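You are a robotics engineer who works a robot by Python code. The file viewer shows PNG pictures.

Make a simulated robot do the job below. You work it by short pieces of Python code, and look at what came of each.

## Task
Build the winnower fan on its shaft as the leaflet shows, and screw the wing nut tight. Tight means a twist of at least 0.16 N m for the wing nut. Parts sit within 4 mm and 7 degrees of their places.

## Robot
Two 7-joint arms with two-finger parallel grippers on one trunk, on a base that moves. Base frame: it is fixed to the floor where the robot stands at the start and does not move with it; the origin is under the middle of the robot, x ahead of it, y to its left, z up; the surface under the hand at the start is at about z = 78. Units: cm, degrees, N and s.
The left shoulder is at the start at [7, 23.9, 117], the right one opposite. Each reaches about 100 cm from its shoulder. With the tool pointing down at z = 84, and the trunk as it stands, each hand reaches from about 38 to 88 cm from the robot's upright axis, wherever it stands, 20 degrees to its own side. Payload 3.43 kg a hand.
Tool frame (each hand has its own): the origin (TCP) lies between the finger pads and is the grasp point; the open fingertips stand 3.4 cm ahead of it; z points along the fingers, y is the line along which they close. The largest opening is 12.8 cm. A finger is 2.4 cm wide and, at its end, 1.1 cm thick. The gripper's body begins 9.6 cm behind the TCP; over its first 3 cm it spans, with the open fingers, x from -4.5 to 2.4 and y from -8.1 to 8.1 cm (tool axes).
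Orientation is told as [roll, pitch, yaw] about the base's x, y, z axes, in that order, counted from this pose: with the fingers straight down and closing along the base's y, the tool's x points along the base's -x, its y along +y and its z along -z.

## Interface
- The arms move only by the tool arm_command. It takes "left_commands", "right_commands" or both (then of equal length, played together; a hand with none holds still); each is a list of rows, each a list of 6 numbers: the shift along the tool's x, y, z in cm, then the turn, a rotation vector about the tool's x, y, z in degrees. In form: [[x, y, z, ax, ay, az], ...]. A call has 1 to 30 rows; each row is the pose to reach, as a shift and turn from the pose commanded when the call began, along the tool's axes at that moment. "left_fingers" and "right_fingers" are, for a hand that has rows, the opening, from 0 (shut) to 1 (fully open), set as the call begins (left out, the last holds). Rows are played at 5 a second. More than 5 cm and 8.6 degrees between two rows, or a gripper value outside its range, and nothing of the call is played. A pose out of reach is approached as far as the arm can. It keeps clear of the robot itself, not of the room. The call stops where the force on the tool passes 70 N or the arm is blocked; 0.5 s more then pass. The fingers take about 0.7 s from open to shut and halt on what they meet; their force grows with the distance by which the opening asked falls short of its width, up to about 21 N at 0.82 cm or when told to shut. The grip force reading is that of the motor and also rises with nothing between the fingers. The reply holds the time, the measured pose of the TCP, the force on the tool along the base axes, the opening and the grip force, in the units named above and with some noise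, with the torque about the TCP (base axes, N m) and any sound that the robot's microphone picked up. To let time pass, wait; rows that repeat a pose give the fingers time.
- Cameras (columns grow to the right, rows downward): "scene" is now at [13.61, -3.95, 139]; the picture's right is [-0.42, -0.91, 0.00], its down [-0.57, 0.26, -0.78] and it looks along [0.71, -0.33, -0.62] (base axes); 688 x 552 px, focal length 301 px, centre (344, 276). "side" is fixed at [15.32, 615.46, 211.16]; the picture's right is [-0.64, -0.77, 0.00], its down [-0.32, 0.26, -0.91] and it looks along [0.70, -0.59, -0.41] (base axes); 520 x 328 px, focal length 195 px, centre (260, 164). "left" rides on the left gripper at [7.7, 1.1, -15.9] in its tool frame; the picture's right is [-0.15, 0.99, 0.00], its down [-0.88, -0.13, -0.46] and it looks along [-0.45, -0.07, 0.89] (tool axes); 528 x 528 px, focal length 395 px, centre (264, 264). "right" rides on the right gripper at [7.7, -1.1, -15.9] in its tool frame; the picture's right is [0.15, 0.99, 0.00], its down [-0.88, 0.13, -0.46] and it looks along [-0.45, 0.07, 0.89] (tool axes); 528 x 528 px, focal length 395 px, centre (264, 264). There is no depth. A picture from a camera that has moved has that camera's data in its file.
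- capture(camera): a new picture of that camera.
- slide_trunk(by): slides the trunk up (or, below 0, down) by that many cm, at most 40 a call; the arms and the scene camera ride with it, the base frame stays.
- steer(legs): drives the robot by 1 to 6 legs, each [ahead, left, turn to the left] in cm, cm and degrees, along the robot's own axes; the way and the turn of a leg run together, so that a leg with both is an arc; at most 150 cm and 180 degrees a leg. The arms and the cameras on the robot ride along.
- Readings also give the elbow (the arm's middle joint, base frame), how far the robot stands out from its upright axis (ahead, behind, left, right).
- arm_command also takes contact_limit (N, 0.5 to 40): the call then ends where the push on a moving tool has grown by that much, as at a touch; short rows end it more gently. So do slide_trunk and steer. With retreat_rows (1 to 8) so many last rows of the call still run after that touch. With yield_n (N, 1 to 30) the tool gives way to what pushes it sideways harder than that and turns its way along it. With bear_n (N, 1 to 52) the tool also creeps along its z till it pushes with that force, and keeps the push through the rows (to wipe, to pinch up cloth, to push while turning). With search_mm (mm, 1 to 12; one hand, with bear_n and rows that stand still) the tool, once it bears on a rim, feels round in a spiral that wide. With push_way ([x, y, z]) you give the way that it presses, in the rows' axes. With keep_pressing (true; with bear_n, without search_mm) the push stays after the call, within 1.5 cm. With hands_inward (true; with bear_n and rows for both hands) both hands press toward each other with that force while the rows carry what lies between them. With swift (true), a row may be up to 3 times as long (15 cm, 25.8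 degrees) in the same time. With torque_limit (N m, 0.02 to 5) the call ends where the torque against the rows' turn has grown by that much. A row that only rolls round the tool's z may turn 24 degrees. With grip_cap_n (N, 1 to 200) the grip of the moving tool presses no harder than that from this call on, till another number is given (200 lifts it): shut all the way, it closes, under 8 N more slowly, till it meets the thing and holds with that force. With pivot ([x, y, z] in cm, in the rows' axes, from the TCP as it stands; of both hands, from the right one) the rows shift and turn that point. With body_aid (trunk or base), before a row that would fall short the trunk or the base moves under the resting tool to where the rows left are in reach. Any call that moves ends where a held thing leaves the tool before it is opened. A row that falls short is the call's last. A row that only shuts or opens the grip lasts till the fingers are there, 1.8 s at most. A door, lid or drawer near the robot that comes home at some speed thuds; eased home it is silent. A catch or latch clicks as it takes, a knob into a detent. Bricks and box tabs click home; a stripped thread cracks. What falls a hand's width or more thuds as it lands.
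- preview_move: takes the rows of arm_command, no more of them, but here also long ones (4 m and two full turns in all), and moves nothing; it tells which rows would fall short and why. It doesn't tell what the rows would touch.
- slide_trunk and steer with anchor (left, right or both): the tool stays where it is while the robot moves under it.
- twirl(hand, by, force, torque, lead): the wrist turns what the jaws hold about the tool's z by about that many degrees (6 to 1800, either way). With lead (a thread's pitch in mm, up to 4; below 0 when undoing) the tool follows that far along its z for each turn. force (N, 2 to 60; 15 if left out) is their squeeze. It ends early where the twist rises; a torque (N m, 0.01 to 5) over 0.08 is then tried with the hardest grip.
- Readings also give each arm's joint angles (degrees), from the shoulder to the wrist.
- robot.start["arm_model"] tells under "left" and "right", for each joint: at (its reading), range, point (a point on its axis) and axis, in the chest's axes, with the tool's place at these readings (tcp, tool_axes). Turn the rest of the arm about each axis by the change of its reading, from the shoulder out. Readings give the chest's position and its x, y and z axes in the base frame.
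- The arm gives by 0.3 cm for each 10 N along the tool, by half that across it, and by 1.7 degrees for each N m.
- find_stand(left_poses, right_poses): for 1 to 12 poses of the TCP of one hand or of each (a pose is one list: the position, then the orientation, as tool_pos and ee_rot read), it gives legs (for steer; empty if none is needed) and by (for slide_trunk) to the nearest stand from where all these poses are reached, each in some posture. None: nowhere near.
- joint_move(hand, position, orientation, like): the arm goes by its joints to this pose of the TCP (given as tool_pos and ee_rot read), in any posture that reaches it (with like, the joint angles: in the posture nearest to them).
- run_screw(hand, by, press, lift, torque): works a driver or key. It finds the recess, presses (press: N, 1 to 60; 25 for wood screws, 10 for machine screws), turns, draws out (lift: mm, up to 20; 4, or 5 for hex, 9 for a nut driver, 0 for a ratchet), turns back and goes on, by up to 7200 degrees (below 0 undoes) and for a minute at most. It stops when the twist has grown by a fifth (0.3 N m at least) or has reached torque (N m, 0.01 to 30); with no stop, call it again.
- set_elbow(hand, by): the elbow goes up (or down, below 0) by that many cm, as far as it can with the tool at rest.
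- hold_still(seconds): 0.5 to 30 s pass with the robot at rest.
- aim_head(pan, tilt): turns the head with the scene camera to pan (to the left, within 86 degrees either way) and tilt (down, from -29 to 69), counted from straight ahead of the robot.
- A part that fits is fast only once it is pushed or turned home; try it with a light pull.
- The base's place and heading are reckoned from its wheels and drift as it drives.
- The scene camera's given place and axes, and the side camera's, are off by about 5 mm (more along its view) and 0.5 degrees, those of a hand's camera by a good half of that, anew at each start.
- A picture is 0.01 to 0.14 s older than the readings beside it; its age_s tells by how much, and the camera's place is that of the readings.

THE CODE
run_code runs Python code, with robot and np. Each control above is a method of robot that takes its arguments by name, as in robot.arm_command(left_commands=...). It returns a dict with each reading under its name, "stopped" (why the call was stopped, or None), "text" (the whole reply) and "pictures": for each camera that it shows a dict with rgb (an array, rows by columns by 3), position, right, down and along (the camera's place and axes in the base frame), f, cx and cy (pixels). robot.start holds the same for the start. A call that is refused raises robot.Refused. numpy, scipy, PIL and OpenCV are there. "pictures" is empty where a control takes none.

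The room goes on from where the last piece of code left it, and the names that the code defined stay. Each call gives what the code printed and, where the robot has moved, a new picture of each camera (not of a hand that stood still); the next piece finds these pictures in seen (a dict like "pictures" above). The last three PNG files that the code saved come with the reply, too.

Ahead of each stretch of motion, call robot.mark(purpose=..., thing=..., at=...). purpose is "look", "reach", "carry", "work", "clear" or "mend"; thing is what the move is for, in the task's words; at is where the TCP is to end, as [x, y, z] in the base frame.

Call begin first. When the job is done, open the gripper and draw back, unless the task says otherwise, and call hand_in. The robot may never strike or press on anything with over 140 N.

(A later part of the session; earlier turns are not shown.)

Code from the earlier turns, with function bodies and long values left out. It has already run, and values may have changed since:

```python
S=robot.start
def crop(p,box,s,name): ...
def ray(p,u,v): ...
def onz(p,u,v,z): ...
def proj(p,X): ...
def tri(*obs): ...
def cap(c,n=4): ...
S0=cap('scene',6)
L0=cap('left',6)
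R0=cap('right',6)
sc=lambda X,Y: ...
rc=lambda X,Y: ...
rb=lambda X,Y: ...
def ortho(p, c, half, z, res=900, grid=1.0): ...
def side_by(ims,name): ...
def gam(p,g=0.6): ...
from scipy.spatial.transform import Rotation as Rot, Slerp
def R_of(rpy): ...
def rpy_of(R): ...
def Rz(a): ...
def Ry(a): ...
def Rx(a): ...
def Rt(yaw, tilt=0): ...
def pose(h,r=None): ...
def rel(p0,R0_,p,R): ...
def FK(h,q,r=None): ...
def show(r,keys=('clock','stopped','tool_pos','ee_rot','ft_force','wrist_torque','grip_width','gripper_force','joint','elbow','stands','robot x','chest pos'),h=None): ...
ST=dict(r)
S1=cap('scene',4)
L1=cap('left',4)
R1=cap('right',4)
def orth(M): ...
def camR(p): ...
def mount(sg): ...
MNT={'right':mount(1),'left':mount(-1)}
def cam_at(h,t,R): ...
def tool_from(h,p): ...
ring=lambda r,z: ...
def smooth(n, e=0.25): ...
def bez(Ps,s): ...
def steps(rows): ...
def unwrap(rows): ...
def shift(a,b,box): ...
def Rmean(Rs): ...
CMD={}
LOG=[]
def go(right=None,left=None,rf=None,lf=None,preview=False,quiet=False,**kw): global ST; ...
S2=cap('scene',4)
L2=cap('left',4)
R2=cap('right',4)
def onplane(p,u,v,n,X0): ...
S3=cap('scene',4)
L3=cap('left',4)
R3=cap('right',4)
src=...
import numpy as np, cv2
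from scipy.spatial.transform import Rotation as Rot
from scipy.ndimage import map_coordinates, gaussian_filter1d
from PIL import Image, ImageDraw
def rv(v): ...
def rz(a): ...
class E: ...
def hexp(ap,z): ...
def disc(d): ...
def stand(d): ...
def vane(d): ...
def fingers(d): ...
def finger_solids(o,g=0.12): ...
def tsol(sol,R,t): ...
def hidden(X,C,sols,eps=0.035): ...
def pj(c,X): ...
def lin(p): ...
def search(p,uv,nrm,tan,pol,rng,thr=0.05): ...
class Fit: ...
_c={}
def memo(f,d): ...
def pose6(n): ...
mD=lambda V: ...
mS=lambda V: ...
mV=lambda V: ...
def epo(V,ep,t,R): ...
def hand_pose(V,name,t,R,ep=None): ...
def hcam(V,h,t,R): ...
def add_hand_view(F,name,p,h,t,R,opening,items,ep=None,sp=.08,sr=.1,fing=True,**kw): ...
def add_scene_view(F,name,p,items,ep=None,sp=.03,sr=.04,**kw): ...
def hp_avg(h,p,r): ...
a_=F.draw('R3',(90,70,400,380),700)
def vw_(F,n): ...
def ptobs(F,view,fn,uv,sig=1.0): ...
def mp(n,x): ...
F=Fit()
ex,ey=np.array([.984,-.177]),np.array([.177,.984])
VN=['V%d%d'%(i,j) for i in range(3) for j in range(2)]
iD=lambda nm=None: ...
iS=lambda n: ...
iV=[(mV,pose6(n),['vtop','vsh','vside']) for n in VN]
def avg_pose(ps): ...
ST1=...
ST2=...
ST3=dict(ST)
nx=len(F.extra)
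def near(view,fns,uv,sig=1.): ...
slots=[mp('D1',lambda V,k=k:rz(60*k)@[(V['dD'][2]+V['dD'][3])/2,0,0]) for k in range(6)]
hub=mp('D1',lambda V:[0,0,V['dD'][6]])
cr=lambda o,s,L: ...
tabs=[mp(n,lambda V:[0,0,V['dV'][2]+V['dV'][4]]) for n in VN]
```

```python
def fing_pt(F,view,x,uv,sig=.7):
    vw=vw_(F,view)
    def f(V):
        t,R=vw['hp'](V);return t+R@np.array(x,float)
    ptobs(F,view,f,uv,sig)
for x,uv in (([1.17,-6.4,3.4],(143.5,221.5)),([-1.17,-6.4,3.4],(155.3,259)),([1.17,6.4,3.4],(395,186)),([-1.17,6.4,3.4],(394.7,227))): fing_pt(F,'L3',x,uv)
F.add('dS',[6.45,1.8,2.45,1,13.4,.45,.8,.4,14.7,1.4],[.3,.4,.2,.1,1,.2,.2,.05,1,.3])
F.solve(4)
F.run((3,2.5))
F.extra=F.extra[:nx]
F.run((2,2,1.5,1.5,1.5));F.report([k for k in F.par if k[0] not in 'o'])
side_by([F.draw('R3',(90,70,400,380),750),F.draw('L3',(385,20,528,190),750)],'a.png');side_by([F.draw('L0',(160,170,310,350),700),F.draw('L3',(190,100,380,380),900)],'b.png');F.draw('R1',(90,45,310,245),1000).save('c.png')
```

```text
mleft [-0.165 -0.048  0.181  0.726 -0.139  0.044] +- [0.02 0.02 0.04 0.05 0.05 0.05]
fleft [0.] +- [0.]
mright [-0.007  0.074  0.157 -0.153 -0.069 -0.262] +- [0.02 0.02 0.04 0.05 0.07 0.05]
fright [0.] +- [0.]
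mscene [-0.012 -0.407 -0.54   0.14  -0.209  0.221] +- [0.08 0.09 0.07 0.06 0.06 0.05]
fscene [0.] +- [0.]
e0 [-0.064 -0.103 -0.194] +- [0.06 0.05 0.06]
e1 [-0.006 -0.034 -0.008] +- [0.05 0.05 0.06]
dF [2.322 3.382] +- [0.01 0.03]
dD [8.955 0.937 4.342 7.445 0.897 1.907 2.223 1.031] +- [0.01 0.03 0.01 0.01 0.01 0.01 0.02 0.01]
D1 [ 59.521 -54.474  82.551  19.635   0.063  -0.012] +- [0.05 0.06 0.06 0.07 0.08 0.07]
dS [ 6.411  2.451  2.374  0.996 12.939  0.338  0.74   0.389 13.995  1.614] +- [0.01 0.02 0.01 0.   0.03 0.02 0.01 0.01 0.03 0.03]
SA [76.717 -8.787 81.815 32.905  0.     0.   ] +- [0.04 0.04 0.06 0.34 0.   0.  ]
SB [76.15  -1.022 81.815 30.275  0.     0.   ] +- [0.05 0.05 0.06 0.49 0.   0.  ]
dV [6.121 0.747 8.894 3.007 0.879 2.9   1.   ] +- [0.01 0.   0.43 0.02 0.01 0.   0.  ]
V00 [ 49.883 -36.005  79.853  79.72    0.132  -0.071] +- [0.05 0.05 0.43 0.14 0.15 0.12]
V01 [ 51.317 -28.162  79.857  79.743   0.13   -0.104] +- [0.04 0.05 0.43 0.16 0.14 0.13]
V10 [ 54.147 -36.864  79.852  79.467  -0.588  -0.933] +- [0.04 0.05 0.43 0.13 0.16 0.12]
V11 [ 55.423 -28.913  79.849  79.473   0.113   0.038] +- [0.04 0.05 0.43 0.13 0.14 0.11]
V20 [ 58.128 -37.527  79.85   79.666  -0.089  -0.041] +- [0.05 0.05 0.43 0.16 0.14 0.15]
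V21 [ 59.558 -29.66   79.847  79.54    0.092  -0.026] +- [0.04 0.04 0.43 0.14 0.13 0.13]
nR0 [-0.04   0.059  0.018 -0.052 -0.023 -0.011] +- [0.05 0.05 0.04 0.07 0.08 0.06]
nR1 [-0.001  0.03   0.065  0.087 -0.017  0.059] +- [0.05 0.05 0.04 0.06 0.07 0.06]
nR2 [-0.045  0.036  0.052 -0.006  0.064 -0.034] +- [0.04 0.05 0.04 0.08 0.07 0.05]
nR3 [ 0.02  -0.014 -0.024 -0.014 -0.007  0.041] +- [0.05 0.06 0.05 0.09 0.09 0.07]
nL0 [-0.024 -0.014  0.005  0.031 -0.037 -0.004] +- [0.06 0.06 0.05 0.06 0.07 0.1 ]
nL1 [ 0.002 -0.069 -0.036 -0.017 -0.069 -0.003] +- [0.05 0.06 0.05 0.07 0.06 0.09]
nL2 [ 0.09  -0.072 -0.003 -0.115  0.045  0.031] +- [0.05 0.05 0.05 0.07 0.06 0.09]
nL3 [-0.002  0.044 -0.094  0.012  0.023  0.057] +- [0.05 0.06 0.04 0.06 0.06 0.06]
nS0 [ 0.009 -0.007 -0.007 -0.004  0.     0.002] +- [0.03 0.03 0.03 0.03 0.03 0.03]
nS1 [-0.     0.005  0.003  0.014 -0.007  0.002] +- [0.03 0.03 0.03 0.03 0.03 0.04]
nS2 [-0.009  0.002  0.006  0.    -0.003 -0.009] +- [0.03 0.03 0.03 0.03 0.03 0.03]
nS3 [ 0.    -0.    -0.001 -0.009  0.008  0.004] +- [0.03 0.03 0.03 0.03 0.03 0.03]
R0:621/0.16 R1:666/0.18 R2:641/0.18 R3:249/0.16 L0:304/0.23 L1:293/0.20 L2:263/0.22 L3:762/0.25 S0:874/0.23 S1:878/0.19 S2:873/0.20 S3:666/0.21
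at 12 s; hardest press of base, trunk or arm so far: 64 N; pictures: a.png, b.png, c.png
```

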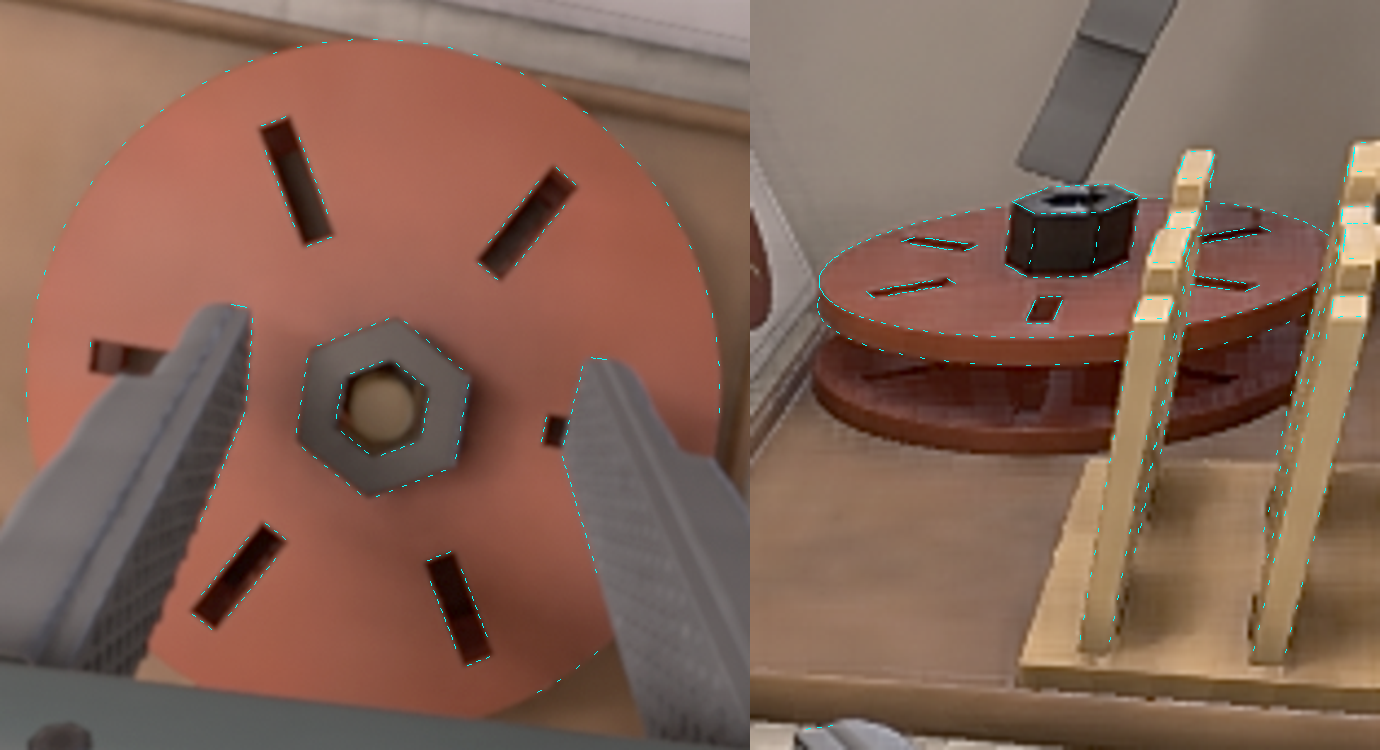

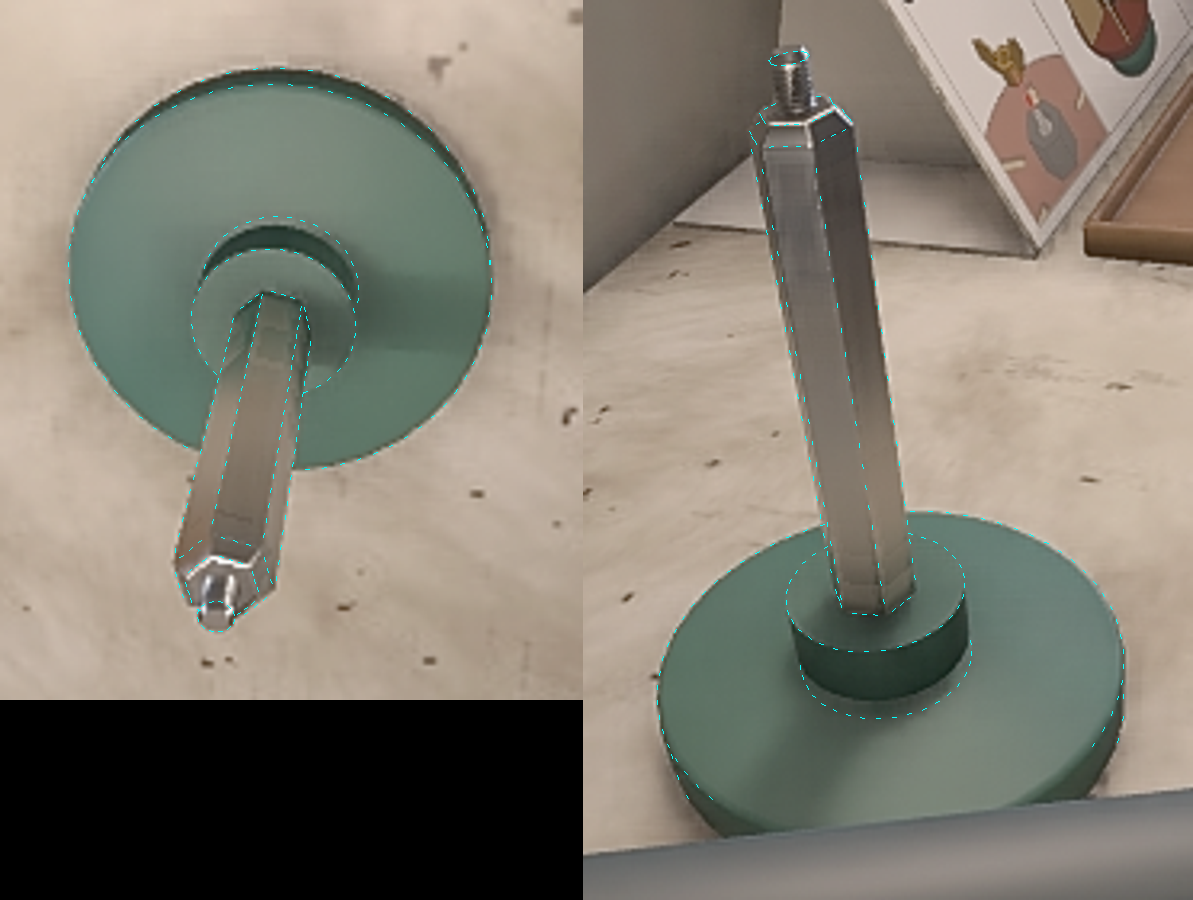

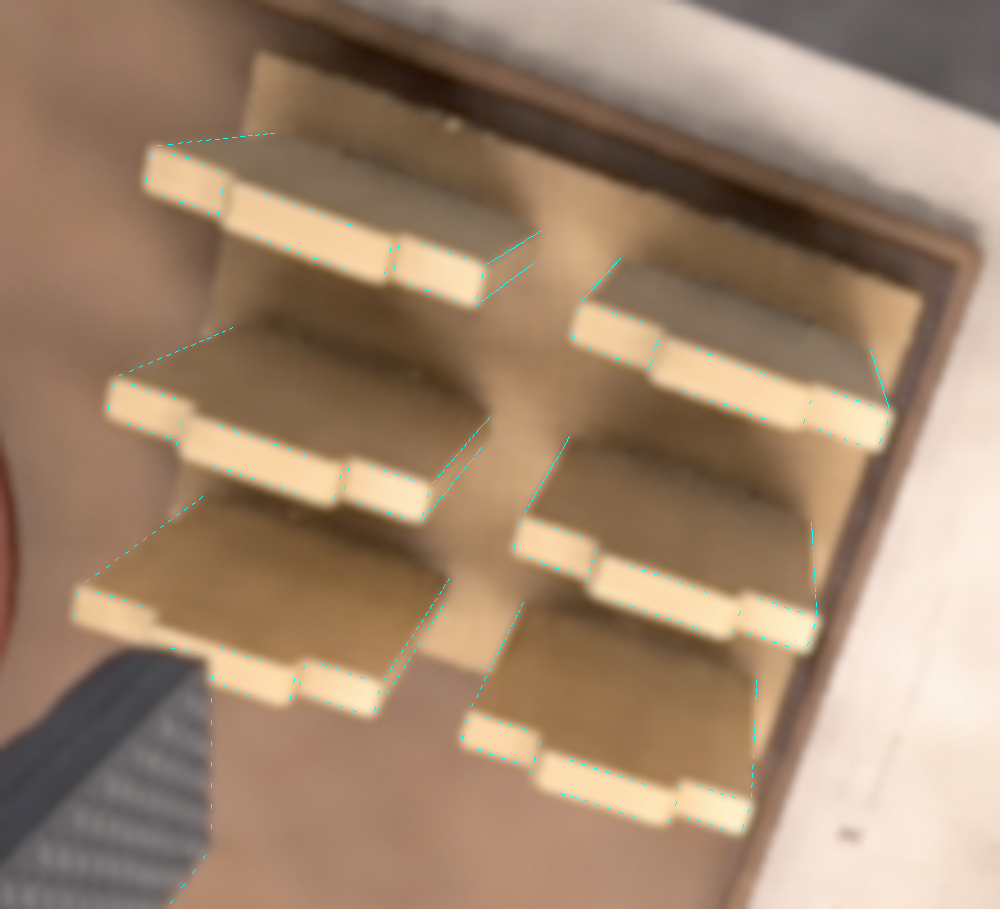

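```python
# edge profile symmetry on a strong straight edge (palm against the table) in R1
g=R1['rgb'].astype(float)[...,1]/255
xs=np.arange(240,315);prof=[]
for x in xs:
    col=g[345:390,x];hi,lo=col[:5].mean(),col[-8:].mean();prof.append((col-lo)/(hi-lo))
prof=np.array(prof);y50=np.array([np.interp(-.5,-np.minimum.accumulate(p),np.arange(len(p))) for p in prof]);c=np.polyfit(xs,y50,1)
t=np.arange(-5,5.1,.5);m=np.mean([np.interp(np.polyval(c,x)+t,np.arange(45),g[345:390,x]) for x,p in zip(xs,prof)],0)
for gm in (1,1.5,2.2):
    q=m**gm;q=(q-q[-1])/(q[0]-q[-1]);cr_=[np.interp(-l,-np.minimum.accumulate(q),t) for l in (.9,.75,.5,.25,.1)];print(gm,np.round(np.diff(cr_),2))
GAM=1.0
def lin(p):
    if 'lin%g'%GAM not in p: p['lin%g'%GAM]=(p['rgb']/255.)**GAM
    return p['lin%g'%GAM]
for vw in F.views:
    vw['thr']=.025
    vw['items']=[(m_,po,[n for n in nm if n!='collarb'] if nm else nm) for m_,po,nm in vw['items']]
F.par['dS'][0][8]=14.15
F.run((2,1.5,1.5,1.5));F.report([k for k in F.par if k[0] not in 'on'])
```

```text
1 [0.68 0.81 0.78 0.63]
1.5 [0.65 0.74 0.75 0.68]
2.2 [0.6  0.69 0.72 0.64]
mleft [-0.163 -0.053  0.198  0.722 -0.159  0.03 ] +- [0.02 0.02 0.04 0.05 0.05 0.05]
fleft [0.] +- [0.]
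mright [-0.011  0.065  0.217 -0.164 -0.104 -0.264] +- [0.03 0.02 0.04 0.06 0.07 0.05]
fright [0.] +- [0.]
mscene [-0.028 -0.268 -0.478  0.209 -0.197  0.234] +- [0.08 0.09 0.07 0.07 0.06 0.05]
fscene [0.] +- [0.]
e0 [-0.092 -0.094 -0.183] +- [0.06 0.05 0.06]
e1 [-0.02  -0.038  0.   ] +- [0.05 0.05 0.06]
dF [2.319 3.382] +- [0.01 0.03]
dD [8.975 0.93  4.386 7.413 0.81  1.907 2.189 1.003] +- [0.01 0.03 0.01 0.01 0.01 0.01 0.02 0.01]
D1 [ 59.536 -54.484  82.464  19.583   0.092   0.007] +- [0.05 0.06 0.06 0.07 0.08 0.07]
dS [ 6.421  2.482  2.384  0.995 12.952  0.343  0.743  0.306 14.174  1.511] +- [0.01 0.02 0.01 0.   0.03 0.02 0.01 0.01 0.03 0.03]
SA [76.703 -8.785 81.775 32.806  0.     0.   ] +- [0.04 0.04 0.06 0.41 0.   0.  ]
SB [76.171 -1.034 81.775 30.211  0.     0.   ] +- [0.05 0.05 0.06 0.51 0.   0.  ]
dV [6.091 0.79  8.869 2.997 0.874 2.9   1.   ] +- [0.01 0.   0.43 0.02 0.01 0.   0.  ]
V00 [ 49.922 -36.032  79.789  79.737  -0.066  -0.216] +- [0.05 0.05 0.43 0.16 0.17 0.15]
V01 [ 51.355 -28.168  79.79   79.654   0.089  -0.263] +- [0.04 0.05 0.43 0.17 0.15 0.13]
V10 [ 54.174 -36.865  79.794  79.392  -0.62   -1.024] +- [0.05 0.05 0.43 0.13 0.18 0.12]
V11 [ 55.434 -28.911  79.788  79.166   0.101   0.039] +- [0.04 0.05 0.43 0.14 0.14 0.12]
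V20 [ 58.164 -37.547  79.79   79.607  -0.252  -0.13 ] +- [0.05 0.05 0.43 0.17 0.16 0.17]
V21 [ 59.571 -29.656  79.778  79.336   0.144   0.034] +- [0.04 0.05 0.43 0.15 0.14 0.14]
R0:628/0.34 R1:676/0.29 R2:649/0.27 R3:247/0.25 L0:290/0.20 L1:285/0.16 L2:249/0.17 L3:749/0.27 S0:875/0.22 S1:872/0.19 S2:875/0.20 S3:666/0.21
at 12 s; hardest press of base, trunk or arm so far: 64 N; pictures: none, as the robot has not moved
```

```python
GAM=2.2
for vw in F.views: vw['thr']=.05
F.run((2,1.5,1.5,1.5))
V=F.V
for h,n in (('right','R3'),('left','L3')): CMD[h]=vw_(F,n)['hp'](V); print(CMD[h][0],rpy_of(CMD[h][1]))
print('leaflet',tri((S0,313.5,196),(S2,369.8,201)),tri((S0,451,181.5),(S2,501.5,186.5)))
def line(h,p1,R1,n,e=.3):
    p0,R0_=CMD[h];sl=Slerp([0,1],Rot.from_matrix([R0_,R1]))
    return [(p0+(np.array(p1)-p0)*s,sl(min(1,s)).as_matrix()) for s in smooth(n,e)]
def hub_grasp(c,ztop,yaw,tilt=20):
    R=Rt(yaw,tilt);fw=Rz(yaw)@[-1,0,0];tip=np.array([c[0],c[1],ztop+.72])+.25*fw;return tip-3.4*R[:,2],R
D=V['D1'].copy();print(D)
gp,gR=hub_grasp(D,D[2],D[3]-210)
robot.mark(purpose='reach',thing='first disc',at=list(map(float,gp)))
r=go(right=line('right',gp,gR,5),rf=5.6)
r=go(right=[(gp,gR)],rf=0)
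```

```text
[ 59.04 -54.92  89.86] [  0.43  20.04 171.1 ]
[72.32  9.71 93.5 ] [  0.01  79.19 108.05]
leaflet (array([ 90.  , -29.63, 103.91]), [array([-0.,  0.]), array([-0., -0.])]) (array([ 87.88, -77.32, 100.89]), [array([-0.1,  0.7]), array([ 0.2, -0.7])])
[ 59.52 -54.48  82.51  19.63   0.07  -0.02]
right t 13.7 pos [ 58.4  -54.26  86.55] err [-0.23  0.06  0.12] [ 0.09 -0.02  0.  ] F [0.1, -0.8, 0.0] T [-0.01, -0.03, 0.01] grip 5.59 0.1 stop None
    {"right joints allow a turn about the tool's z of": [280.0, -190.0], 'stops so far': 1}
right t 14.7 pos [ 58.43 -54.29  86.5 ] err [-0.2   0.03  0.07] [ 0.17 -0.13  0.04] F [0.3, -0.9, 0.3] T [-0.05, -0.02, -0.03] grip 3.78 21.0 stop None
    {'left_mean force': [-0.06, 0.01, -0.18], 'right_mean force': [-0.11, -0.24, 0.19], "right joints allow a turn about the tool's z of": [280.0, -190.0], 'stops so far': 1}
at 15 s; hardest press of base, trunk or arm so far: 64 N; pictures: scene, right, side
```

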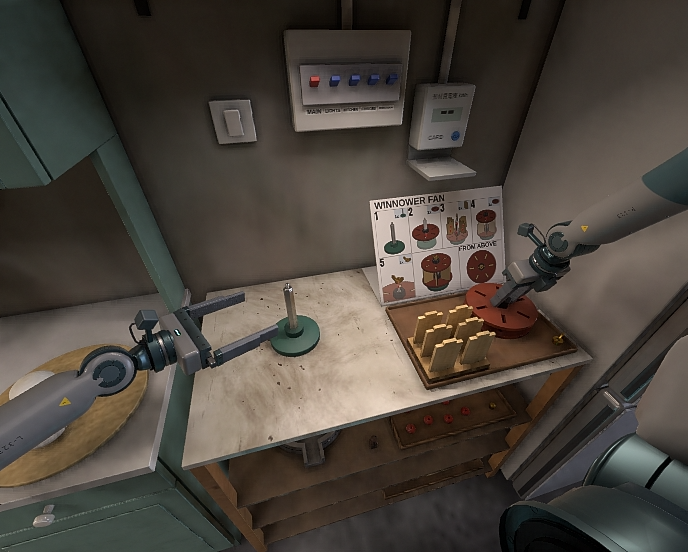

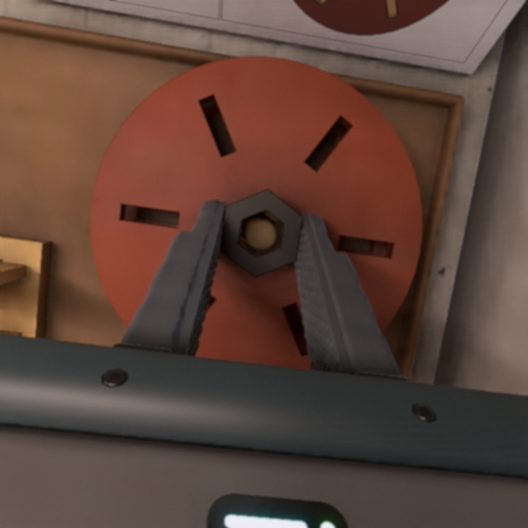

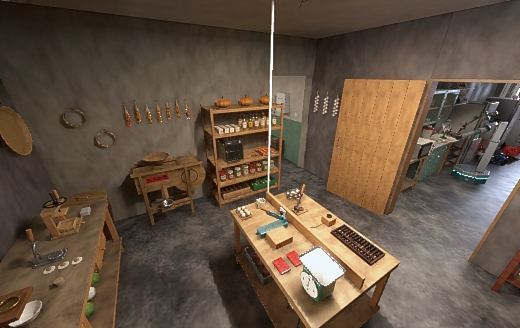

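```python
from scipy.interpolate import PchipInterpolator, CubicSpline
def newfit():
    G=Fit()
    for k in ('mleft','mright','mscene','fleft','fright','fscene','dF','dD','dS','dV'): G.add(k,F.V[k],0)
    return G
def held(view_hp,n):
    # part pose given in the tool frame: [x,y,z, rotvec], about a nominal rotation NOM[n]
    def f(V):
        t,R=view_hp(V);return R@rv(V[n][3:])@NOM[n],t+R@V[n][:3]
    return f
NOM={}
def spline(pts,n,e=.25,slow=None):
    pts=np.array(pts,float);d=np.r_[0,np.cumsum(np.linalg.norm(np.diff(pts,axis=0),axis=1)**.8)]
    f=PchipInterpolator(d,pts);u=np.linspace(0,d[-1],600);X=f(u);L=np.r_[0,np.cumsum(np.linalg.norm(np.diff(X,axis=0),axis=1))]
    t=(np.arange(n)+.5)/n;w=np.minimum(1,np.minimum(t,1-t)/e*.88+.12);s=np.cumsum(w)/w.sum()
    return np.stack([np.interp(s*L[-1],L,X[:,k]) for k in range(3)],1),s
R4=cap('right',3);ST4=dict(ST)
G=newfit();t_,R_=hp_avg('right',R4,ST4);print(t_-gp)
NOM['H']=gR.T@rz(D[3]);G.add('H',[*(gR.T@(D[:3]-gp)),0,0,0],[.5]*3+[3]*3)
vw=add_hand_view(G,'R4',R4,'right',t_,R_,3.78,[],fing=False);vw['items'].append((mD,held(vw['hp'],'H'),['rim','slot','hub','bore']))
print(G.V['H']);G.run((6,4,3,2,1.5));G.report(['H'])
H1=G.V['H'].copy()
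def tool_for(H,nom,Rp,tp):
    R=Rp@(rv(H[3:])@nom).T;return np.array(tp,float)-R@H[:3],R
SB=F.V['SB'].copy()
e_,eR=tool_for(H1,NOM['H'],rz(SB[3]),[SB[0],SB[1],98.0]);print(e_,rpy_of(eR))
p0,R0_=CMD['right']
X,s=spline([p0,p0+[0,0,4.5],p0+[.5,1.2,12],p0+[6,18,17],e_+[-2.5,-9,1.3],e_],28)
sl=Slerp([0,1],Rot.from_matrix([R0_,eR]))
rpath=[(x,sl(float(np.clip((k-.12)/.8,0,1))).as_matrix()) for x,k in zip(X,s)]
SH=SB[:2];RW=Rt(108,79);cw=np.array([*(SH+33*np.array([np.cos(np.radians(108)),np.sin(np.radians(108))])),106.]);tw=cw-RW@MNT['left'][0]
lpath=line('left',tw,RW,12);lpath+=[lpath[-1]]*(28-12)
print(tw,tw-23.6*RW[:,2]);print(X[:10])
go(right=rpath,left=lpath,preview=True)
robot.mark(purpose='carry',thing='first disc',at=list(map(float,e_)))
r=go(right=rpath,left=lpath);show(r,keys=('joint ang','elbow'))
```

```text
[-0.17 -0.03  0.05]
[-0.48  0.    3.99  0.    0.    0.  ]
H [-0.449  0.002  4.018 -0.068 -0.151  0.04 ] +- [0.01 0.   0.01 0.1  0.13 0.05]
R4:198/0.21
[ 75.2   -1.04 101.93] [  -0.05   20.15 -179.64]
[71.39 17.24 95.41] [64.23 39.28 99.91]
[[ 58.63 -54.32  87.  ]
 [ 58.63 -54.32  87.95]
 [ 58.63 -54.32  89.3 ]
 [ 58.63 -54.32  91.04]
 [ 58.68 -54.2   93.17]
 [ 58.82 -53.86  95.66]
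 [ 59.13 -53.11  98.45]
 [ 59.93 -50.81 100.31]
 [ 60.84 -48.06 101.43]
 [ 61.77 -45.21 102.25]]
right (np.float64(3.1075886903049375), np.float64(0.615326318846929))
left (np.float64(0.8225669149784726), np.float64(0.020813703759171947))
every row is in reach
right t 25.9 pos [ 75.15  -1.04 102.1 ] err [-0.05  0.    0.17] [ 0.04  0.05 -0.05] F [-0.1, -0.3, -3.0] T [-0.02, 0.06, 0.0] grip 3.78 20.8 stop None
left t 25.9 pos [71.34 17.36 95.66] err [-0.05  0.12  0.25] [-0.3  -0.06  0.  ] F [0.2, 0.0, 0.5] T [-0.02, 0.01, 0.01] grip 12.78 0.0 stop None
    {"left joints allow a turn about the tool's z of": [130.0, -350.0], "right joints allow a turn about the tool's z of": [110.0, -240.0], 'stops so far': 1}
left_joint angles [51.7, 46.4, -64.2, 109.7, -70.5, 21.9, -45.6]
left_elbow [42.53, 65.94, 98.72]
right_joint angles [86.2, 32.6, -73.3, 107.1, -108.5, 98.5, 69.7]
right_elbow [54.64, -31.73, 115.69]
at 26 s; hardest press of base, trunk or arm so far: 64 N; pictures: scene, right, left, side
```

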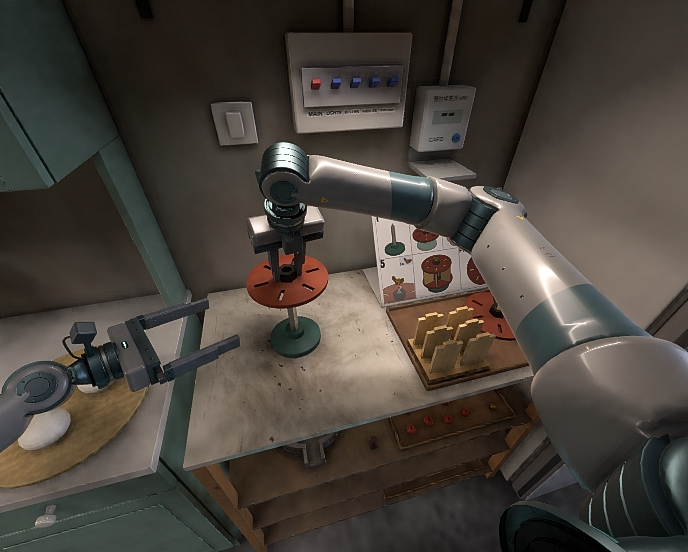

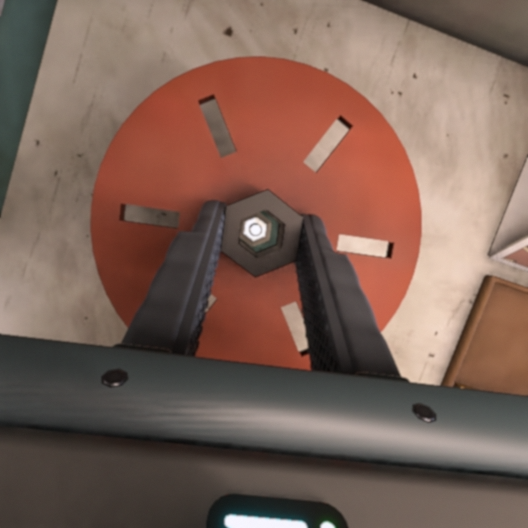

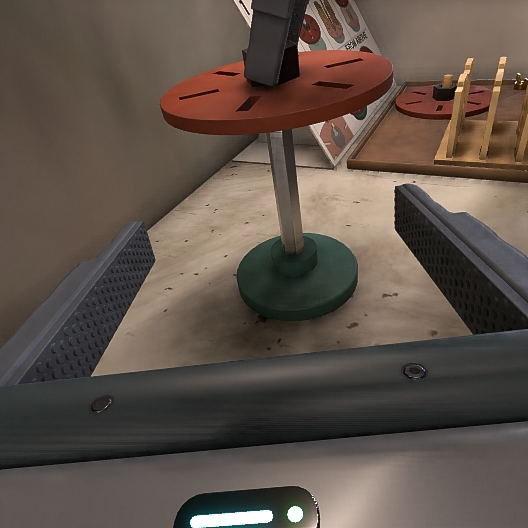

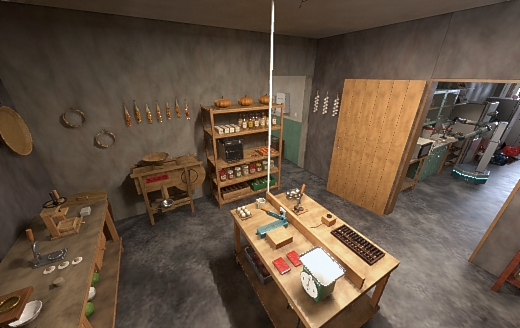

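```python
R5=cap('right',4);L5=cap('left',4);S5=cap('scene',3);ST5=dict(ST)
from matplotlib.path import Path as MPath
def bore_view(G,vw,dpose,items,name):
    def mask(uv):
        V=G.V;R,t=dpose(V);c=vw['cam'](V);ok=np.ones(len(uv),bool)
        for z in (-V['dD'][1],V['dD'][6]):
            ok&=MPath(pj(c,hexp(V['dD'][7]-.12,z)@R.T+t)).contains_points(uv)
        return ok
    v2=dict(name=name,p=vw['p'],cam=vw['cam'],items=items,mask=mask,sig=.4);G.views.append(v2);return v2
G=newfit();G.add('dS',F.V['dS'],[0,0,0,0,.1,.1,.1,.1,.1,0])
G.add('H',H1,[.1]*3+[1]*3);G.add('SB',SB,[.1,.1,.05,1.5,0,0])
vw=add_hand_view(G,'R5',R5,'right',*hp_avg('right',R5,ST5),3.78,[],fing=False);hd=held(vw['hp'],'H');vw['items'].append((mD,hd,['rim','slot','hub','bore']))
bore_view(G,vw,hd,[(mS,pose6('SB'),['hext','hexc','stud'])],'R5b')
SN=['base','baseb','collar','hexv','hexb']
add_hand_view(G,'L5',L5,'left',*hp_avg('left',L5,ST5),12.8,[(mS,pose6('SB'),SN),(mD,hd,['rim','rimb','slot'])],fing=False)
add_hand_view(G,'L3',L3,'left',*vw_(F,'L3')['hp'](F.V),12.8,[(mS,pose6('SB'),SN+['hext','hexc','stud'])],fing=False,sp=.05,sr=.06)
add_scene_view(G,'S5',S5,[(mS,pose6('SB'),SN),(mD,hd,['rim','rimb','slot'])])
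G.run((3,3,2,1.5,1.5));G.report(['H','SB','dS','nR5','nL5','nL3','nS5'])
Rp,tp=hd(G.V);print('disc',tp,Rot.from_matrix(Rp).as_euler('xyz',degrees=True))
side_by([G.draw('R5b',(225,195,295,265),700),Image.fromarray(R5['rgb']).crop((225,195,295,265)).resize((700,700),Image.BICUBIC)],'a.png');G.draw('L5',(150,30,410,330),1000).save('b.png')
```

```text
Traceback (most recent call last):
  File "code23", line 3, in <module>
    from matplotlib.path import Path as MPath
ModuleNotFoundError: No module named 'matplotlib'
at 26 s; hardest press of base, trunk or arm so far: 64 N; pictures: none, as the robot has not moved
```

```python
def inpoly(Pg,uv):
    Pg=Pg.astype(np.float32);return np.array([cv2.pointPolygonTest(Pg,(float(u),float(v)),False)>0 for u,v in uv])
def bore_view(G,vw,dpose,items,name):
    def mask(uv):
        V=G.V;R,t=dpose(V);c=vw['cam'](V);ok=np.ones(len(uv),bool)
        for z in (-V['dD'][1],V['dD'][6]):
            ok&=inpoly(pj(c,hexp(V['dD'][7]-.12,z)@R.T+t),uv)
        return ok
    v2=dict(name=name,p=vw['p'],cam=vw['cam'],items=items,mask=mask,sig=.4);G.views.append(v2);return v2
G=newfit();G.add('dS',F.V['dS'],[0,0,0,0,.1,.1,.1,.1,.1,0])
G.add('H',H1,[.1]*3+[1]*3);G.add('SB',SB,[.1,.1,.05,1.5,0,0])
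vw=add_hand_view(G,'R5',R5,'right',*hp_avg('right',R5,ST5),3.78,[],fing=False);hd=held(vw['hp'],'H');vw['items'].append((mD,hd,['rim','slot','hub','bore']))
bore_view(G,vw,hd,[(mS,pose6('SB'),['hext','hexc','stud'])],'R5b')
SN=['base','baseb','collar','hexv','hexb']
add_hand_view(G,'L5',L5,'left',*hp_avg('left',L5,ST5),12.8,[(mS,pose6('SB'),SN),(mD,hd,['rim','rimb','slot'])],fing=False)
add_hand_view(G,'L3',L3,'left',*vw_(F,'L3')['hp'](F.V),12.8,[(mS,pose6('SB'),SN+['hext','hexc','stud'])],fing=False,sp=.05,sr=.06)
add_scene_view(G,'S5',S5,[(mS,pose6('SB'),SN),(mD,hd,['rim','rimb','slot'])])
G.run((3,3,2,1.5,1.5));G.report(['H','SB','dS','nR5','nL5','nL3','nS5'])
Rp,tp=hd(G.V);print('disc',tp,Rot.from_matrix(Rp).as_euler('xyz',degrees=True))
side_by([G.draw('R5b',(225,195,295,265),700),Image.fromarray(R5['rgb']).crop((225,195,295,265)).resize((700,700),Image.BICUBIC)],'a.png');G.draw('L5',(150,30,410,330),1000).save('b.png')
```

```text
H [-0.454  0.009  4.026 -0.013 -0.143  0.089] +- [0.   0.01 0.01 0.09 0.08 0.06]
SB [76.142 -1.022 81.794 30.347  0.     0.   ] +- [0.03 0.03 0.03 0.37 0.   0.  ]
dS [ 6.418  2.463  2.383  0.997 12.901  0.266  0.645  0.271 14.187  1.612] +- [0.   0.   0.   0.   0.02 0.02 0.01 0.01 0.02 0.  ]
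nR5 [ 0.05  -0.111  0.062 -0.034 -0.083  0.032] +- [0.03 0.03 0.03 0.08 0.08 0.08]
nL5 [ 0.011  0.003 -0.071  0.012  0.098 -0.012] +- [0.04 0.04 0.04 0.06 0.04 0.08]
nL3 [-0.025  0.015  0.003 -0.015  0.005 -0.008] +- [0.03 0.04 0.04 0.05 0.04 0.06]
nS5 [ 0.003  0.009 -0.001  0.001  0.005  0.013] +- [0.03 0.03 0.03 0.03 0.03 0.03]
R5:174/0.26 R5b:38/0.18 L5:426/0.26 L3:201/0.24 S5:400/0.19
disc [76.15 -1.17 98.19] [-0.03 -0.04 30.15]
at 26 s; hardest press of base, trunk or arm so far: 64 N; pictures: a.png, b.png
```

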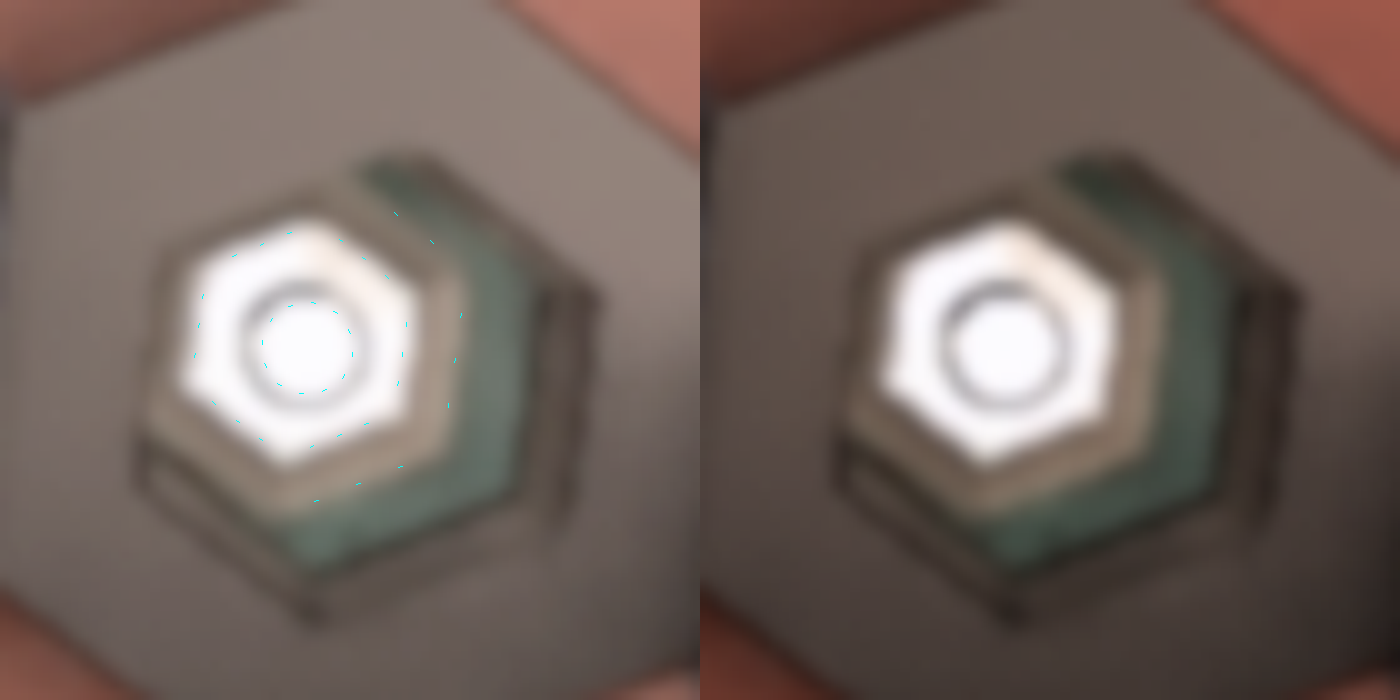

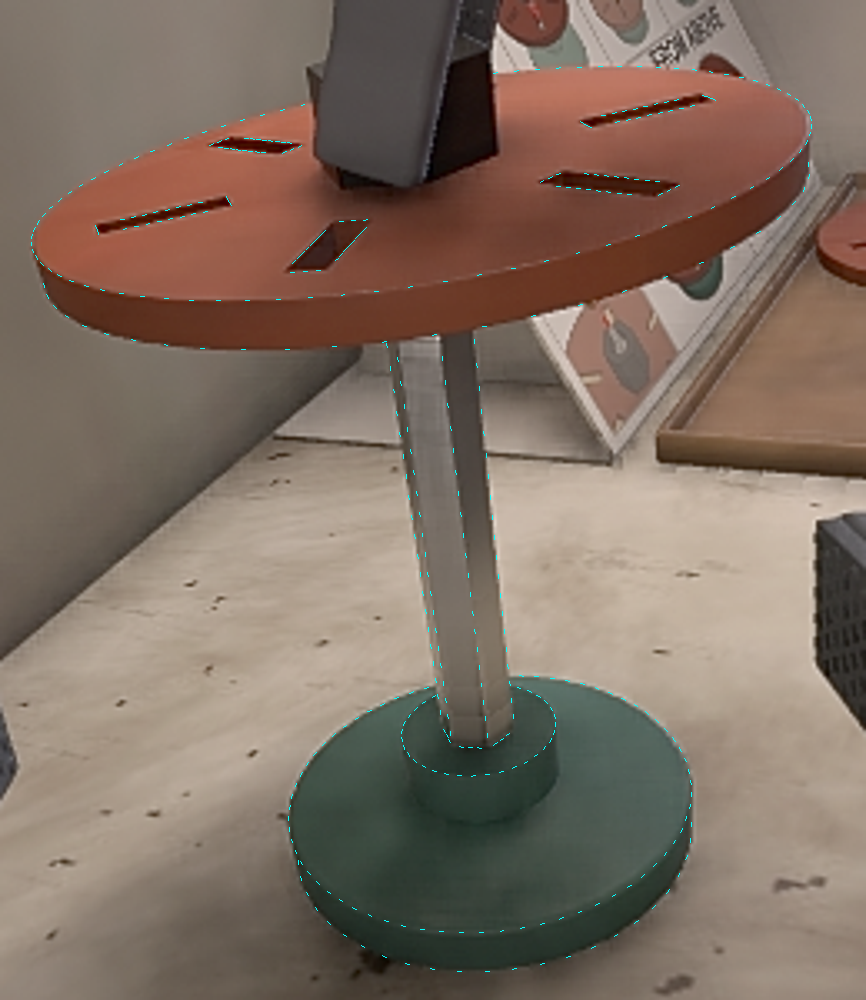

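```python
SB=G.V['SB'].copy();H1=G.V['H'].copy()
CMD['right']=vw['hp'](G.V);CMD['left']=vw_(G,'L5')['hp'](G.V)
a_,aR=tool_for(H1,NOM['H'],rz(SB[3]),[SB[0],SB[1],97.3])
zs=[97.3,96.5,95.8,95.2,94.5,93.5,92,90,88,86,84.6,83.6,83.0,82.7,82.5]
path=[(a_+[0,0,z-97.3],aR) for z in zs]
robot.mark(purpose='carry',thing='first disc',at=list(map(float,path[-1][0])))
r=go(right=path,contact_limit=7);print(r['text'][-400:])
print('disc z',(pose('right')[0]+pose('right')[1]@H1[:3]))
```

```text
right t 32.7 pos [75.16 -0.91 86.73] err [-0.02  0.11  0.29] [ 0.11 -0.06 -0.2 ] F [0.4, -0.6, 4.4] T [0.02, 0.08, -0.02] grip 3.78 21.2 stop None
    {"right joints allow a turn about the tool's z of": [130.0, -260.0], 'stops so far': 1}
 joints allow a turn about the tool's z of: [130.0, -260.0]
trunk travel left (down, up): [-65.3, 28.7]
robot x, y, heading: [9.94, 13.15, -0.3]
stands out: [69.8, 29.9, 61.2, 51.9]
chest position: [10.27, 12.93, 117.23]
chest axes: [[1.0, -0.0031, -0.0038], [0.0031, 1.0, -0.0004], [0.0038, 0.0004, 1.0]]
head pan, tilt: [-24.7, 38.3]
hardest press of base, trunk or arm so far: 64 N
stops so far: 1
disc z [76.12 -0.91 82.79]
at 33 s; hardest press of base, trunk or arm so far: 64 N; pictures: scene, right, side
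```

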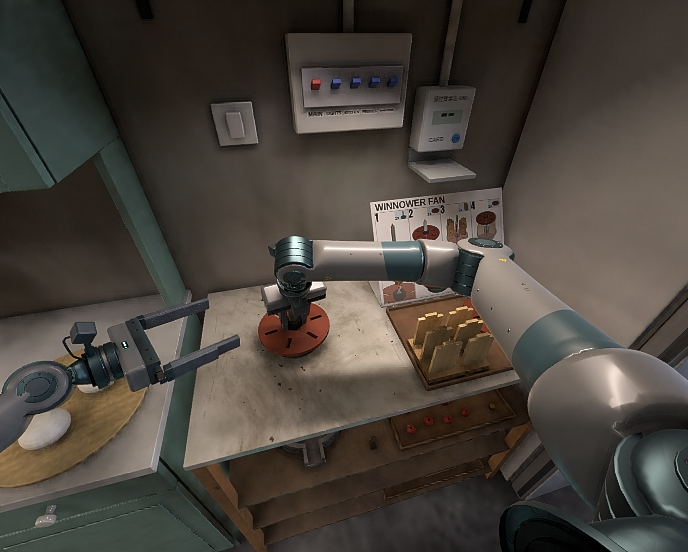

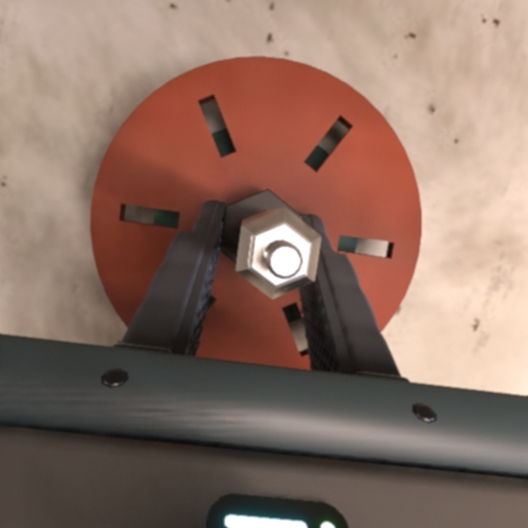

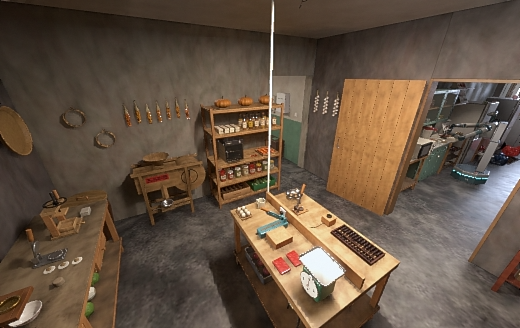

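```python
print(ST['right_elbow'],ST['right_joint angles'])
R6=cap('right',3);L6=cap('left',3);ST6=dict(ST)
dS2=G.V['dS'].copy();LP=vw_(G,'L5')['hp'](G.V)
G=newfit();G.add('dS',dS2,[0,0,0,0,.1,.1,.1,.1,.1,0]);G.add('H',H1,[.1]*3+[1]*3);G.add('SB',SB,[.1,.1,.03,1.5,0,0])
vw=add_hand_view(G,'R6',R6,'right',*hp_avg('right',R6,ST6),3.78,[],fing=False);hd=held(vw['hp'],'H');vw['items']+=[(mD,hd,['rim','slot','hub']),(mS,pose6('SB'),['hext','hexc','stud'])]
for n in VN:G.add(n,F.V[n],[.1,.1,.03,.3,.3,.3])
add_hand_view(G,'L6',L6,'left',*LP,12.8,[(mS,pose6('SB'),SN),(mD,hd,['rim','rimb','slot'])]+iV,fing=False,sp=.04,sr=.06)
G.run((3,3,2,1.5,1.5));G.report(['H','SB','dS','nR6','nL6']+VN)
Rp,tp=hd(G.V);print('disc',tp,Rot.from_matrix(Rp).as_euler('xyz',degrees=True));print(vw['hp'](G.V)[0]-CMD['right'][0])
side_by([G.draw('R6',(85,50,430,380),700),G.draw('L6',(150,30,528,330),900)],'a.png')
```

```text
[52.79, -31.87, 106.81] [72.9, 33.1, -79.4, 106.5, -122.6, 88.1, 70.5]
H [-0.453  0.01   4.027  0.116 -0.252  0.073] +- [0.   0.   0.01 0.08 0.08 0.05]
SB [76.172 -0.994 81.785 29.974  0.     0.   ] +- [0.03 0.04 0.03 0.58 0.   0.  ]
dS [ 6.418  2.463  2.383  0.997 12.934  0.317  0.644  0.324 14.309  1.612] +- [0.   0.   0.   0.   0.06 0.05 0.01 0.01 0.06 0.  ]
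nR6 [ 0.039 -0.062 -0.005 -0.044  0.03   0.004] +- [0.03 0.04 0.03 0.08 0.06 0.08]
nL6 [-0.016  0.015  0.001  0.012 -0.016 -0.01 ] +- [0.03 0.03 0.03 0.04 0.05 0.04]
V00 [ 49.928 -36.016  79.819  79.714   0.097  -0.126] +- [0.05 0.1  0.03 0.25 0.3  0.29]
V01 [ 51.302 -28.159  79.821  79.682   0.089  -0.168] +- [0.04 0.1  0.03 0.23 0.3  0.28]
V10 [ 54.139 -36.859  79.821  79.579  -0.551  -0.804] +- [0.05 0.09 0.03 0.22 0.27 0.21]
V11 [ 55.428 -28.937  79.825  79.485   0.148  -0.119] +- [0.04 0.09 0.03 0.18 0.27 0.16]
V20 [ 58.122 -37.541  79.823  79.545  -0.089  -0.001] +- [0.04 0.09 0.03 0.22 0.28 0.2 ]
V21 [ 59.559 -29.651  79.81   79.405  -0.006   0.05 ] +- [0.04 0.09 0.03 0.2  0.27 0.17]
R6:205/0.20 L6:589/0.24
disc [76.21 -1.01 82.76] [ 0.12 -0.06 30.19]
[0.06 0.02 0.26]
at 33 s; hardest press of base, trunk or arm so far: 64 N; pictures: a.png
```

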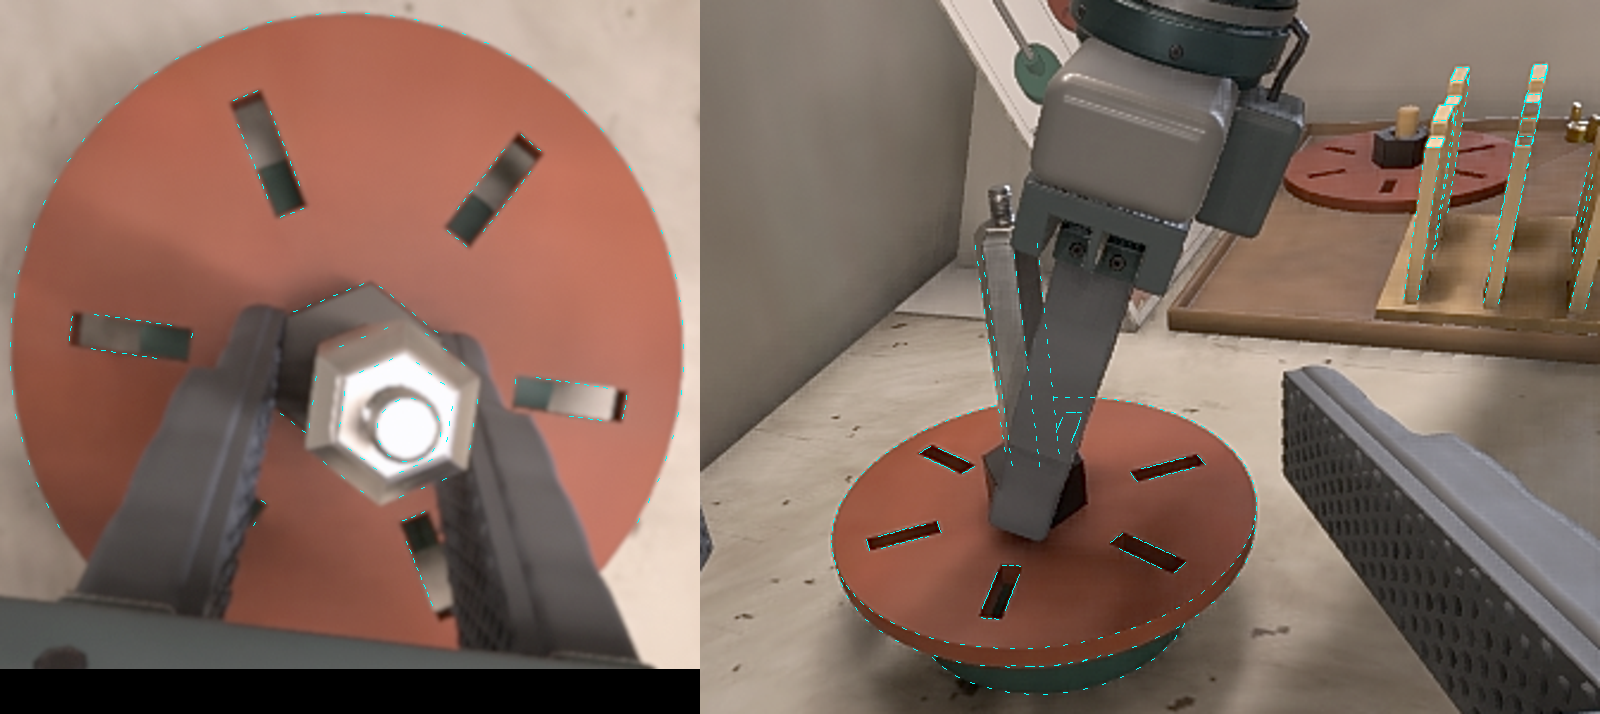

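```python
DA=np.array([*tp,30.19,0,0]);SB=G.V['SB'].copy();VR={n:G.V[n].copy() for n in VN};dV=F.V['dV'].copy();dD=F.V['dD'].copy()
def boxpts(lo,hi,st=.6):
    g=np.meshgrid(*[np.linspace(a,b,max(2,int((b-a)/st)+2)) for a,b in zip(lo,hi)]);return np.stack([x.ravel() for x in g],1)
def hand_pts(o):
    L=[]
    for sg in (-1,1):
        for z0,z1,th,w in ((-0.3,3.4,1.1,1.2),(-9.6,-0.3,1.9,1.4)):
            ys=sorted([sg*o/2,sg*(o/2+th)]);L.append(boxpts([-w,ys[0],z0],[w,ys[1],z1]))
    L+=[boxpts([-4.5,-8.1,-16],[2.4,8.1,-9.6],1.),boxpts([5,-3.5,-20],[10.5,1.5,-14],1.5)];return np.vstack(L)
def P6(v): return rv([v[4],v[5],0])@rz(v[3]),np.array(v[:3])
PLACED={};INRACK=list(VN)
def obstacles(skip=()):
    O={'stand':tsol(stand(dS2).sol,*P6(SB)),'disc':tsol(disc(dD).sol,*P6(DA))}
    for n in INRACK:O[n]=tsol(vane(dV).sol,*P6(VR[n]))
    for n,v in PLACED.items():O[n]=tsol(vane(dV).sol,*P6(v))
    O['lefthand']=tsol(finger_solids(12.8,0),CMD['left'][1],CMD['left'][0])
    return {k:v for k,v in O.items() if k not in skip}
def clear(path,pts,skip=(),h='right'):
    O=obstacles(skip);full=[CMD[h]]+list(path);res=[]
    for (a,Ra),(b,Rb) in zip(full[:-1],full[1:]):
        best=(99,'')
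        for t,R in (((a+b)/2,Rmean([Ra,Rb])),(b,Rb)):
            X=pts@R.T+t
            for k,sols in O.items():
                d=min(((X@n.T)-dd).max(1).min() for n,dd in sols)
                if d<best[0]:best=(d,k)
        res.append('%.1f%s'%(best[0],best[1][:3]))
    print(' '.join(res))
GD=3.2  # fingertip below the upper shoulder
def vane_grasp(v):
    R,t=P6(v);c=t+R@[0,0,dV[2]-GD/2];Rg=Rt(v[3]-180)
    return np.array([c[0],c[1],v[2]+dV[2]-GD+3.4]),Rg
def sm01(x): x=np.clip(x,0,1);return x*x*(3-2*x)*.5+x*.5
gp,gR=vane_grasp(VR['V21']);pre=gp+[0,0,5.6]
p0,R0_=CMD['right'];p0=p0+[0.06,0.02,0.05];CMD['right']=(p0,R0_)
X,s=spline([p0,p0-4*R0_[:,2]+[-.3,0,0],p0+[-6,-1.5,8.5],[63,-16,97],pre+[0.3,1.5,1.2],pre],18)
path=[(p0,R0_)]+[(x,Rt(-179.6+(VR['V21'][3]-180+179.6)*sm01((k-.2)/.75),20.15*(1-sm01((k-.2)/.75)))) for x,k in zip(X,s)]
print(steps(unwrap([rel(p0,R0_,*q) for q in path])));clear(path,hand_pts(4.8))
```

```text
(np.float64(2.8868828596275984), np.float64(9.58650323382253))
0.1dis 0.4dis 0.5dis 0.6dis 1.3sta 2.0sta 3.4sta 4.9sta 7.4sta 9.4dis 9.8V21 8.1V21 5.9V21 4.6V21 3.4V11 3.1V11 2.7V11 2.0V11 1.5V11
at 33 s; hardest press of base, trunk or arm so far: 64 N; pictures: none, as the robot has not moved
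```

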